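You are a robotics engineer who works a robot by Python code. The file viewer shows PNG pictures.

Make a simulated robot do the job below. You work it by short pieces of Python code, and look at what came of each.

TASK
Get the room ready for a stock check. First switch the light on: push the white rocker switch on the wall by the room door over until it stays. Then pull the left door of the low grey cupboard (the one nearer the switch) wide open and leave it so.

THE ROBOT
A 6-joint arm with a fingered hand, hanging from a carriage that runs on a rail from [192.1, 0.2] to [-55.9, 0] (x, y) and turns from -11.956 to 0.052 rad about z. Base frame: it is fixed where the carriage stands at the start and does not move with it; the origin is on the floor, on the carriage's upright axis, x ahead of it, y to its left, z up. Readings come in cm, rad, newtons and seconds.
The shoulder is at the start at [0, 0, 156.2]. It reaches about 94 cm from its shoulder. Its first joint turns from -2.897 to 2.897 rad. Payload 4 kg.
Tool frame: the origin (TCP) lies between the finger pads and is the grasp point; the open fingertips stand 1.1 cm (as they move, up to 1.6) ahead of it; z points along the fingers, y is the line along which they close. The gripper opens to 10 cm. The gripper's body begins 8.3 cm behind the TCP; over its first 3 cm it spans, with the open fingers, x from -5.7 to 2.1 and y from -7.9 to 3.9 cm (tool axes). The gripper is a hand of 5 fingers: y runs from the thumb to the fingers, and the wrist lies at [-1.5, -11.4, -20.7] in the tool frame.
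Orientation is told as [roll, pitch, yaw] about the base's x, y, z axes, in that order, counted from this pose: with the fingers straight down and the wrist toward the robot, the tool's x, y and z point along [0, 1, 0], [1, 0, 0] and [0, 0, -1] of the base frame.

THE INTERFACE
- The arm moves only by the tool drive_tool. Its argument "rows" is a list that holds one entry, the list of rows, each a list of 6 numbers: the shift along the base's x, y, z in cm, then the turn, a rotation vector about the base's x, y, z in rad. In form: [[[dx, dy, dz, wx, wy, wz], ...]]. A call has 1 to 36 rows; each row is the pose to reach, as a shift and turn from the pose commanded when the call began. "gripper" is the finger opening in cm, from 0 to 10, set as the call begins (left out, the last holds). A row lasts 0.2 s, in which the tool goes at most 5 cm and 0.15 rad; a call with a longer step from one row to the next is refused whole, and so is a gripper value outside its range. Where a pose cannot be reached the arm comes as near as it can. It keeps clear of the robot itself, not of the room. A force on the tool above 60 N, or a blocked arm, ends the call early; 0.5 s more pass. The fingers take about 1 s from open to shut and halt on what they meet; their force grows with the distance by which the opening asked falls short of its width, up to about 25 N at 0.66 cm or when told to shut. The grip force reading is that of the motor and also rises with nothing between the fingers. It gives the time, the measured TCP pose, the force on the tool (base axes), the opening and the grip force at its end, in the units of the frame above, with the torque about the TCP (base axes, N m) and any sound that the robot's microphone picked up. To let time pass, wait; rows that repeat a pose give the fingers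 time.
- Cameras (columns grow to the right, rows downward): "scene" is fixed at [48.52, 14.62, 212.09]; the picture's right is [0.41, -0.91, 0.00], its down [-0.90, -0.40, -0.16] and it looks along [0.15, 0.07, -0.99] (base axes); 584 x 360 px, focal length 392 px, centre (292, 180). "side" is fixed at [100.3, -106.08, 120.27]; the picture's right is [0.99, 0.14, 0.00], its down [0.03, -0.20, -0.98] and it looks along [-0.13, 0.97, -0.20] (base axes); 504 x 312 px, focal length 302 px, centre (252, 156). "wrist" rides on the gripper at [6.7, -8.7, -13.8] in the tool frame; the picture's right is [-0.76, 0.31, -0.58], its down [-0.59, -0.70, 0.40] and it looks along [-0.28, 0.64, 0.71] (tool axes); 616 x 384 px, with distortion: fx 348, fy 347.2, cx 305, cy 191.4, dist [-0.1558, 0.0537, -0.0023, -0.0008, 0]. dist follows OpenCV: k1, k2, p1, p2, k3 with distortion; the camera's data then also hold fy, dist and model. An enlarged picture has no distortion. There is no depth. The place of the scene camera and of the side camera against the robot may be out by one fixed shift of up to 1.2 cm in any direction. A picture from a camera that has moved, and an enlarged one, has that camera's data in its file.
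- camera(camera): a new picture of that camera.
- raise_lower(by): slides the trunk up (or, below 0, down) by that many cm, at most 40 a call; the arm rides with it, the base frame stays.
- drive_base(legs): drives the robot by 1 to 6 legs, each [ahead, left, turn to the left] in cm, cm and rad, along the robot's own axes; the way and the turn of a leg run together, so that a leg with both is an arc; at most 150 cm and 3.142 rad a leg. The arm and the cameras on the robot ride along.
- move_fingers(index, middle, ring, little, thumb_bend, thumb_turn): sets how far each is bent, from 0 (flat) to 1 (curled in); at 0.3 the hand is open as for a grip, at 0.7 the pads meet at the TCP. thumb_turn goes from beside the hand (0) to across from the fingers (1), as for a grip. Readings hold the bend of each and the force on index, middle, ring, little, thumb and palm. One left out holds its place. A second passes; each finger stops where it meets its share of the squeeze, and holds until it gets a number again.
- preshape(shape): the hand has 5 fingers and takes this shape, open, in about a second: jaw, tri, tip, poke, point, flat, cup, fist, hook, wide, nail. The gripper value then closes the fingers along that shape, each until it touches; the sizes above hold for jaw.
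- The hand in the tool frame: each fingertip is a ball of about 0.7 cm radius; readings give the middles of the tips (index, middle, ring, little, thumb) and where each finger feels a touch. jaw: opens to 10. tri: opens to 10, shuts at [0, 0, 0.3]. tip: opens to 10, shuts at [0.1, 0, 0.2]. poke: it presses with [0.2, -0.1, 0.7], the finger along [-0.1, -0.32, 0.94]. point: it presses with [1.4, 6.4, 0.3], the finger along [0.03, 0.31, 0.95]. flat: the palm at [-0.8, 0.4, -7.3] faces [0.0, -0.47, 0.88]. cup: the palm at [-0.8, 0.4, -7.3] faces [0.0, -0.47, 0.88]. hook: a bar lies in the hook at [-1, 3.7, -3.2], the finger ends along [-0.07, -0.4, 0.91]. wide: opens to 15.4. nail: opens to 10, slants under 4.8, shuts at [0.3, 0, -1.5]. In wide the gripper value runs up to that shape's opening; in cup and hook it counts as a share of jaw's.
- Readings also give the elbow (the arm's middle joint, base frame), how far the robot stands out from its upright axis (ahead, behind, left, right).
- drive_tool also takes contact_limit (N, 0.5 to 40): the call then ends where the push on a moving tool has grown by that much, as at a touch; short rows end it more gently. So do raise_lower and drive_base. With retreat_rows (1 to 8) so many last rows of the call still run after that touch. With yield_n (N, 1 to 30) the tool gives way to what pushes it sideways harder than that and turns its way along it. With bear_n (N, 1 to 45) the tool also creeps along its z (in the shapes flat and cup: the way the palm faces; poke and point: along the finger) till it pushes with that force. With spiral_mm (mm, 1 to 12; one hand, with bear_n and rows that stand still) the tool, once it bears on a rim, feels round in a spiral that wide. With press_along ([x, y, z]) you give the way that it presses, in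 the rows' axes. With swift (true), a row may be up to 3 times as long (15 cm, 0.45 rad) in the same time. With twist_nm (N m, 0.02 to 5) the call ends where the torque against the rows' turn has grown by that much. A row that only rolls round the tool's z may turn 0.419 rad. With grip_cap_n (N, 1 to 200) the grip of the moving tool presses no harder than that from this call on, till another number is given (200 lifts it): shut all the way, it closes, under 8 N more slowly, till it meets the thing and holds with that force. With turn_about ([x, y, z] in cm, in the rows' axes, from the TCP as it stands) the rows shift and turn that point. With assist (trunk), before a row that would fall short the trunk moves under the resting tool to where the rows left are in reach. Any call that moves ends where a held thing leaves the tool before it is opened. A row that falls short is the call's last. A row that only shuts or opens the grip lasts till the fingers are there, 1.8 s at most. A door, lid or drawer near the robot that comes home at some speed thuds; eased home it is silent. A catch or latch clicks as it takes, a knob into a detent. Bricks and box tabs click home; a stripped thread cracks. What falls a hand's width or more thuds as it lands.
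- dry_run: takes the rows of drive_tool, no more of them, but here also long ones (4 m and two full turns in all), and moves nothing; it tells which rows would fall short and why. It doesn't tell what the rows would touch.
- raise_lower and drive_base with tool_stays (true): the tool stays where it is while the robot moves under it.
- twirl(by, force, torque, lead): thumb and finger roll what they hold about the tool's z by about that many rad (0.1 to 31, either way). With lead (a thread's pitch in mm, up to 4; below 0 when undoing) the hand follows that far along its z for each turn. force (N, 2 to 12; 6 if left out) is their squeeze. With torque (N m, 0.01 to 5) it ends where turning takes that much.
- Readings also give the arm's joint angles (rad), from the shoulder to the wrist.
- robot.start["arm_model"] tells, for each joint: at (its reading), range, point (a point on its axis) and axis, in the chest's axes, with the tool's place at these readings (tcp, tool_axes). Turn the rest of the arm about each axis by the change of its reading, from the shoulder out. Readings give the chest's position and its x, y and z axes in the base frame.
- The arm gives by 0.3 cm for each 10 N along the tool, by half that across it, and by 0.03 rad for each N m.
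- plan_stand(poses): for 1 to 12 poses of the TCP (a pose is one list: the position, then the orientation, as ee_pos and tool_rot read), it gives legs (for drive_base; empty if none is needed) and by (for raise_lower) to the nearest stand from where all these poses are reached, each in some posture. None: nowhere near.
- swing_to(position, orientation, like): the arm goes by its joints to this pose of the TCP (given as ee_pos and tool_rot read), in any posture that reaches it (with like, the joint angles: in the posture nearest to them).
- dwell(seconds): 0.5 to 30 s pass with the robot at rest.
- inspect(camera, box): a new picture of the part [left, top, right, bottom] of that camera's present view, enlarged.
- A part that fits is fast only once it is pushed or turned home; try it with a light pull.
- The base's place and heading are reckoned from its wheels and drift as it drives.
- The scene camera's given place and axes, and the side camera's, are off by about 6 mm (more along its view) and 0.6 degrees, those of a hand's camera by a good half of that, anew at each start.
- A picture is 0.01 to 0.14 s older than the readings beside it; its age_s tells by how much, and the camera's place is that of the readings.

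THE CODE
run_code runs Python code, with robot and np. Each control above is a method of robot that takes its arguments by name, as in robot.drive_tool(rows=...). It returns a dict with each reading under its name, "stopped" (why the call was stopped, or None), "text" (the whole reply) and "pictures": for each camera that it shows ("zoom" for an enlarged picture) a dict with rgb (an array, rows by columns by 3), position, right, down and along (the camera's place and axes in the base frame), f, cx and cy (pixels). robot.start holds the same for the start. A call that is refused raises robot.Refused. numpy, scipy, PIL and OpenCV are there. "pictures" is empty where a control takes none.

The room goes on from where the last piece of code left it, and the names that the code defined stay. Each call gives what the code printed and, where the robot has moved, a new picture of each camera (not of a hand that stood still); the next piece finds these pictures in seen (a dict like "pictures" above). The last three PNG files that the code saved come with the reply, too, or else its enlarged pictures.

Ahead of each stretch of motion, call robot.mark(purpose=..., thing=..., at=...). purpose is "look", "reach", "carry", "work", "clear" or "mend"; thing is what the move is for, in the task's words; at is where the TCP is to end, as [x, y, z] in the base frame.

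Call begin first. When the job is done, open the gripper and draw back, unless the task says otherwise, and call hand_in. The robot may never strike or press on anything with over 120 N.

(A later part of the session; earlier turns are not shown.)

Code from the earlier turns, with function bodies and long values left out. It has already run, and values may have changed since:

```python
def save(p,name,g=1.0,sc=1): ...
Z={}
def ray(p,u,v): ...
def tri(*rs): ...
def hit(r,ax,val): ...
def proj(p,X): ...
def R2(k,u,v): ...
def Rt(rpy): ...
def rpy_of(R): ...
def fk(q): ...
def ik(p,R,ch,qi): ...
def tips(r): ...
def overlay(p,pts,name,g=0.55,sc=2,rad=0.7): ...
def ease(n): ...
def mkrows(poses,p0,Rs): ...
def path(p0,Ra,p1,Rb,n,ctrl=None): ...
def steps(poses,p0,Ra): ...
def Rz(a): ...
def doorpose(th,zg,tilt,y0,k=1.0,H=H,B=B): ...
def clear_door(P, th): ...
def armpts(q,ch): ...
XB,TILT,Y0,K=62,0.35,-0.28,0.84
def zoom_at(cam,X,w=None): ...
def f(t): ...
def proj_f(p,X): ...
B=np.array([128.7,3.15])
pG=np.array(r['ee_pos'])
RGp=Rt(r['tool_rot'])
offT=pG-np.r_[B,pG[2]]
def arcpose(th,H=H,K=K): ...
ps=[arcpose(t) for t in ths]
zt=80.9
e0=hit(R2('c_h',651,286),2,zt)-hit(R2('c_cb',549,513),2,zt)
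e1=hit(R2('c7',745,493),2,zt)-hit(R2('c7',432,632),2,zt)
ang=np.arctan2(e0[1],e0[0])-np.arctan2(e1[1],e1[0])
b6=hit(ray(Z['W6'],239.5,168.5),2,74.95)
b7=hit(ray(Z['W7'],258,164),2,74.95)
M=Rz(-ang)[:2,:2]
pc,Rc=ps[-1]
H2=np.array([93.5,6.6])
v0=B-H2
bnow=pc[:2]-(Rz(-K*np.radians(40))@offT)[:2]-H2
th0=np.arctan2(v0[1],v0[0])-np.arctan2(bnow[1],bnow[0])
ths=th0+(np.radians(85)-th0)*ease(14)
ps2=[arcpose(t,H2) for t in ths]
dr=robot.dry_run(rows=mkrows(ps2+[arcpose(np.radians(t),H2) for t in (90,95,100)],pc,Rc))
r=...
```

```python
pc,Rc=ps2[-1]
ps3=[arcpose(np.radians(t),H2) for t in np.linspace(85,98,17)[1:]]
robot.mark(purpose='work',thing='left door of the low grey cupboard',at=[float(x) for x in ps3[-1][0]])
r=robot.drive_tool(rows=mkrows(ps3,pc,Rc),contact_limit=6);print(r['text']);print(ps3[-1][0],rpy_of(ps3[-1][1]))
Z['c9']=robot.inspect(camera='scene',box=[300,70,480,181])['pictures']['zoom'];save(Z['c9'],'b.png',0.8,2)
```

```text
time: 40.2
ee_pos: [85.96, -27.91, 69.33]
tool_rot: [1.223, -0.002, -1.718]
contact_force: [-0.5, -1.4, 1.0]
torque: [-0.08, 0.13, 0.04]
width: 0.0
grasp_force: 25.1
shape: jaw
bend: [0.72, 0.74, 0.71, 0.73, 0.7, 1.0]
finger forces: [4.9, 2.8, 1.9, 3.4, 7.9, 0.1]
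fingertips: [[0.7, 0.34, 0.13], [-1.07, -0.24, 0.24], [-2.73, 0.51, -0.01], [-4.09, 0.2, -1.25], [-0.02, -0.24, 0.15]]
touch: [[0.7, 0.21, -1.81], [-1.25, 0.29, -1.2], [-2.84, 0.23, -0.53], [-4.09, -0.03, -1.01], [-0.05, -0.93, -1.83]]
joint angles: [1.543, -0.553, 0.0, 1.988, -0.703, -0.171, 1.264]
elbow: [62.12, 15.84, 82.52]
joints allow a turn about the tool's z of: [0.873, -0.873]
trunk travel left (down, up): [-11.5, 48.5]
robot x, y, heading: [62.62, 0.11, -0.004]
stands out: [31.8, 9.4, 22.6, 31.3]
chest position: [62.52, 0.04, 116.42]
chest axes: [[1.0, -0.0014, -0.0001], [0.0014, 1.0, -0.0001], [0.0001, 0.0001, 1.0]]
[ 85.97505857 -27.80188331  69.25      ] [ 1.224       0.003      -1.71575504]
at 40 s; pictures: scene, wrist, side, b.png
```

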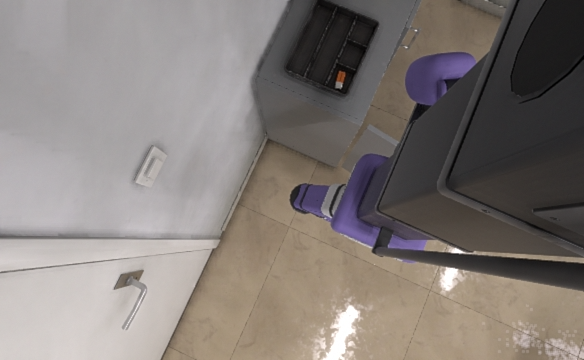

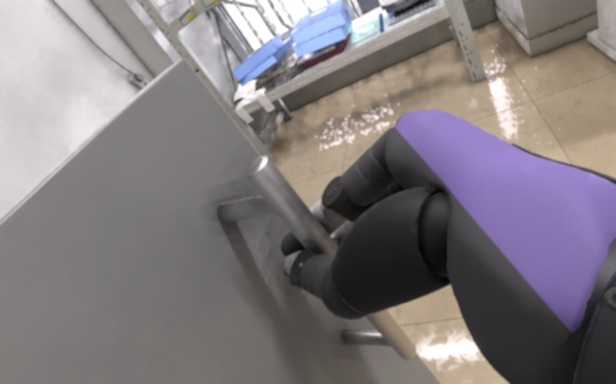

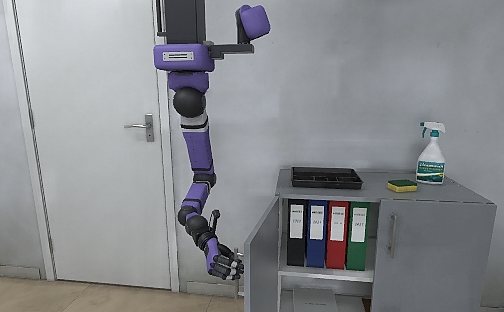

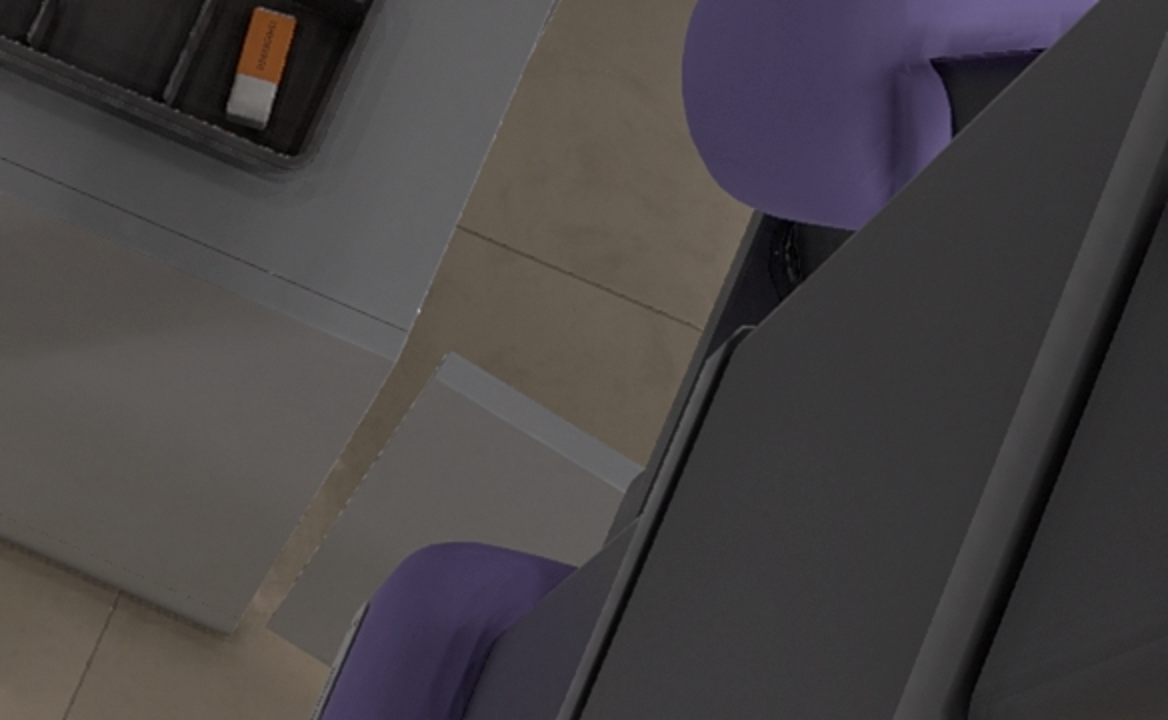

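```python
pe=np.array(r['ee_pos'])
robot.mark(purpose='clear',thing='left door of the low grey cupboard',at=[float(pe[0]-18),float(pe[1]),float(pe[2])])
r=robot.drive_tool(rows=[[[0,0,0,0,0,0]]],gripper=7);print(r['text'])
if r['width']>5.5 and max(r['finger forces'])<1 and not r['stopped']:
    r=robot.drive_base(legs=[[-18,0,0]]);print(r['text'])
Z['c10']=robot.inspect(camera='scene',box=[300,70,480,181])['pictures']['zoom'];save(Z['c10'],'a.png',0.8,2)
save(robot.inspect(camera='side',box=[200,110,504,298])['pictures']['zoom'],'b.png',0.8,2)
save(robot.inspect(camera='scene',box=[105,135,202,195])['pictures']['zoom'],'c.png',0.8,1)
```

```text
time: 41.7
ee_pos: [86.01, -27.87, 69.31]
tool_rot: [1.227, 0.002, -1.719]
contact_force: [-0.1, 0.4, 0.1]
mean force: [-0.17, -0.51, 0.14]
torque: [0.0, -0.03, -0.03]
width: 6.95
grasp_force: 0.1
shape: jaw
bend: [0.42, 0.42, 0.42, 0.43, 0.42, 1.0]
finger forces: [0.0, 0.0, 0.0, 0.0, 0.0, 0.0]
fingertips: [[0.58, 4.17, 0.39], [-1.1, 4.08, 0.41], [-2.69, 4.3, -0.04], [-4.29, 4.24, -1.49], [-0.01, -4.36, 0.36]]
joint angles: [1.543, -0.553, 0.0, 1.986, -0.703, -0.169, 1.269]
elbow: [62.12, 15.84, 82.52]
joints allow a turn about the tool's z of: [0.873, -0.873]
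trunk travel left (down, up): [-11.5, 48.5]
robot x, y, heading: [62.62, 0.11, -0.004]
stands out: [31.8, 9.4, 22.6, 34.1]
chest position: [62.53, 0.06, 116.42]
chest axes: [[1.0, -0.0014, 0.0], [0.0014, 1.0, 0.0], [0.0, 0.0, 1.0]]
time: 43.7
ee_pos: [68.01, -27.82, 69.21]
tool_rot: [1.227, 0.002, -1.721]
contact_force: [-0.5, 0.7, 0.0]
torque: [-0.01, 0.03, -0.02]
width: 6.96
grasp_force: 0.1
shape: jaw
bend: [0.42, 0.42, 0.42, 0.42, 0.42, 0.99]
finger forces: [0.1, 0.0, 0.1, 0.1, 0.1, 0.1]
fingertips: [[0.58, 4.17, 0.39], [-1.13, 4.19, 0.37], [-2.72, 4.15, -0.1], [-4.29, 4.24, -1.49], [-0.01, -4.36, 0.36]]
joint angles: [1.543, -0.553, 0.0, 1.986, -0.703, -0.169, 1.269]
elbow: [43.89, 16.35, 83.0]
trunk travel left (down, up): [-11.6, 48.4]
robot x, y, heading: [44.32, 0.4, -0.008]
stands out: [31.9, 9.4, 22.6, 34.1]
chest position: [44.48, 0.07, 116.33]
chest axes: [[1.0, -0.0029, 0.0002], [0.0029, 1.0, 0.0], [-0.0002, 0.0, 1.0]]
at 44 s; pictures: scene, wrist, side, a.png, b.png, c.png
```

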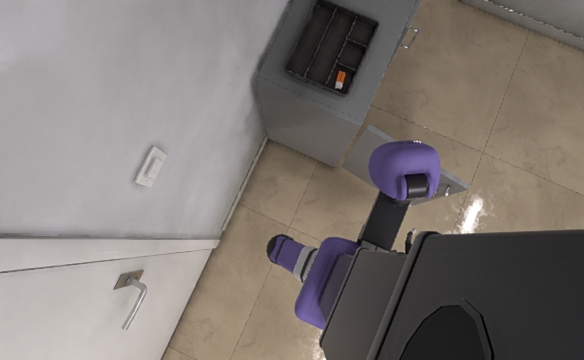

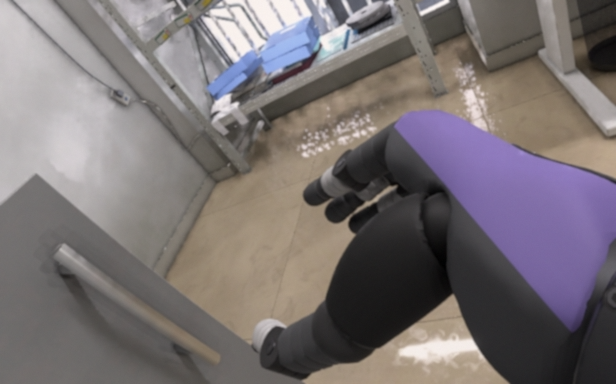

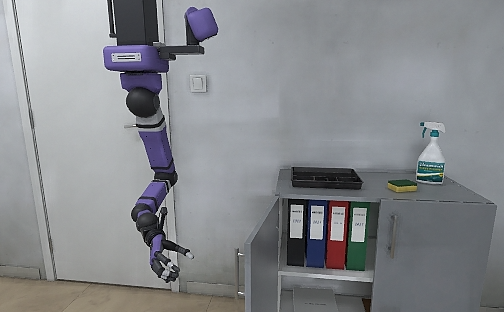

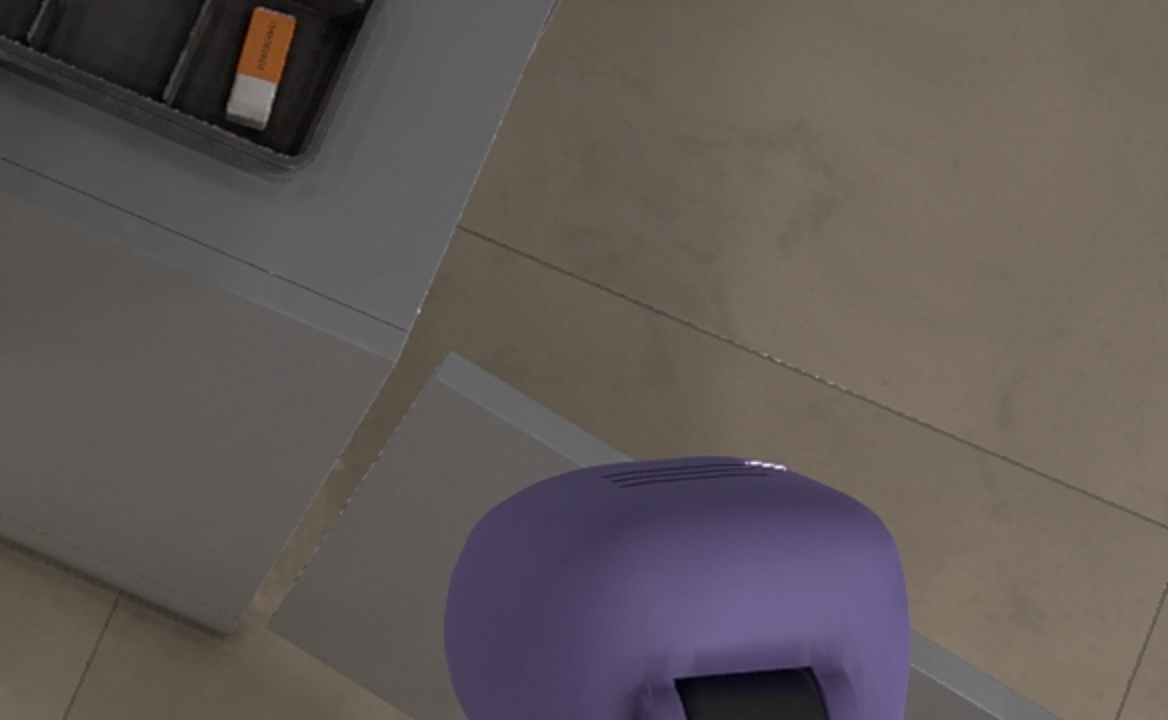

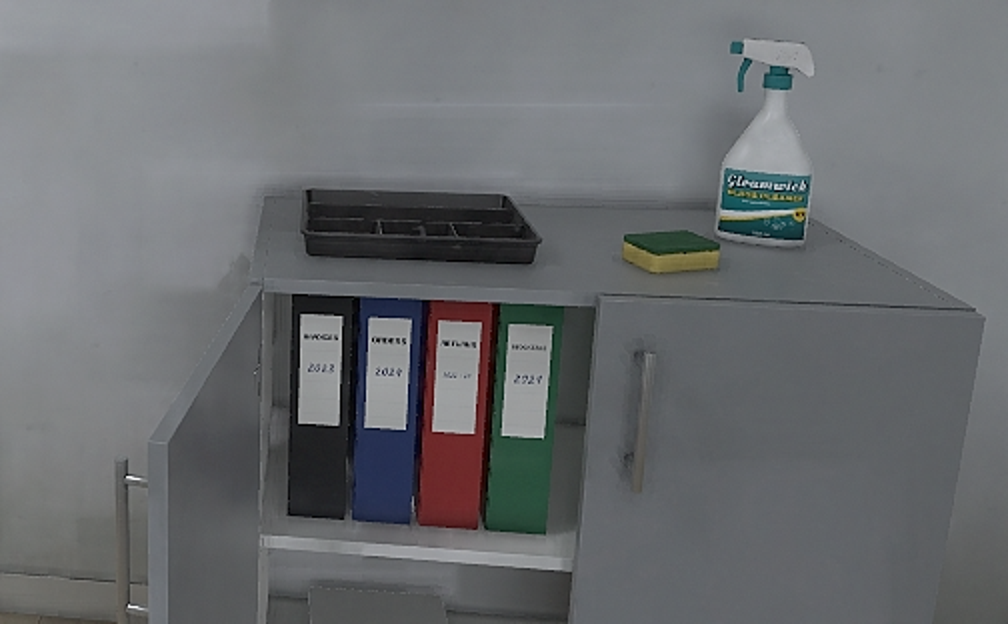

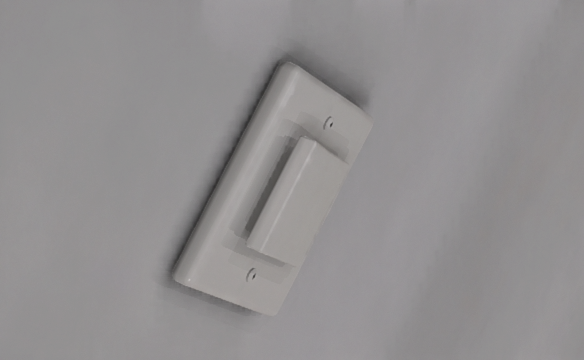

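```python
e=hit(R2('c10',1020,718),2,zt)-hit(R2('c10',436,377),2,zt)
e=hit(R2('c10',1055,718),2,zt)-hit(R2('c10',451,352),2,zt)
print(np.degrees(np.arctan2(e0[1],e0[0])-np.arctan2(e[1],e[0])))
```

```text
98.60824106796223
at 44 s; pictures: none, as the robot has not moved
```

Request:
hand_in()

```text
Handed in.
```

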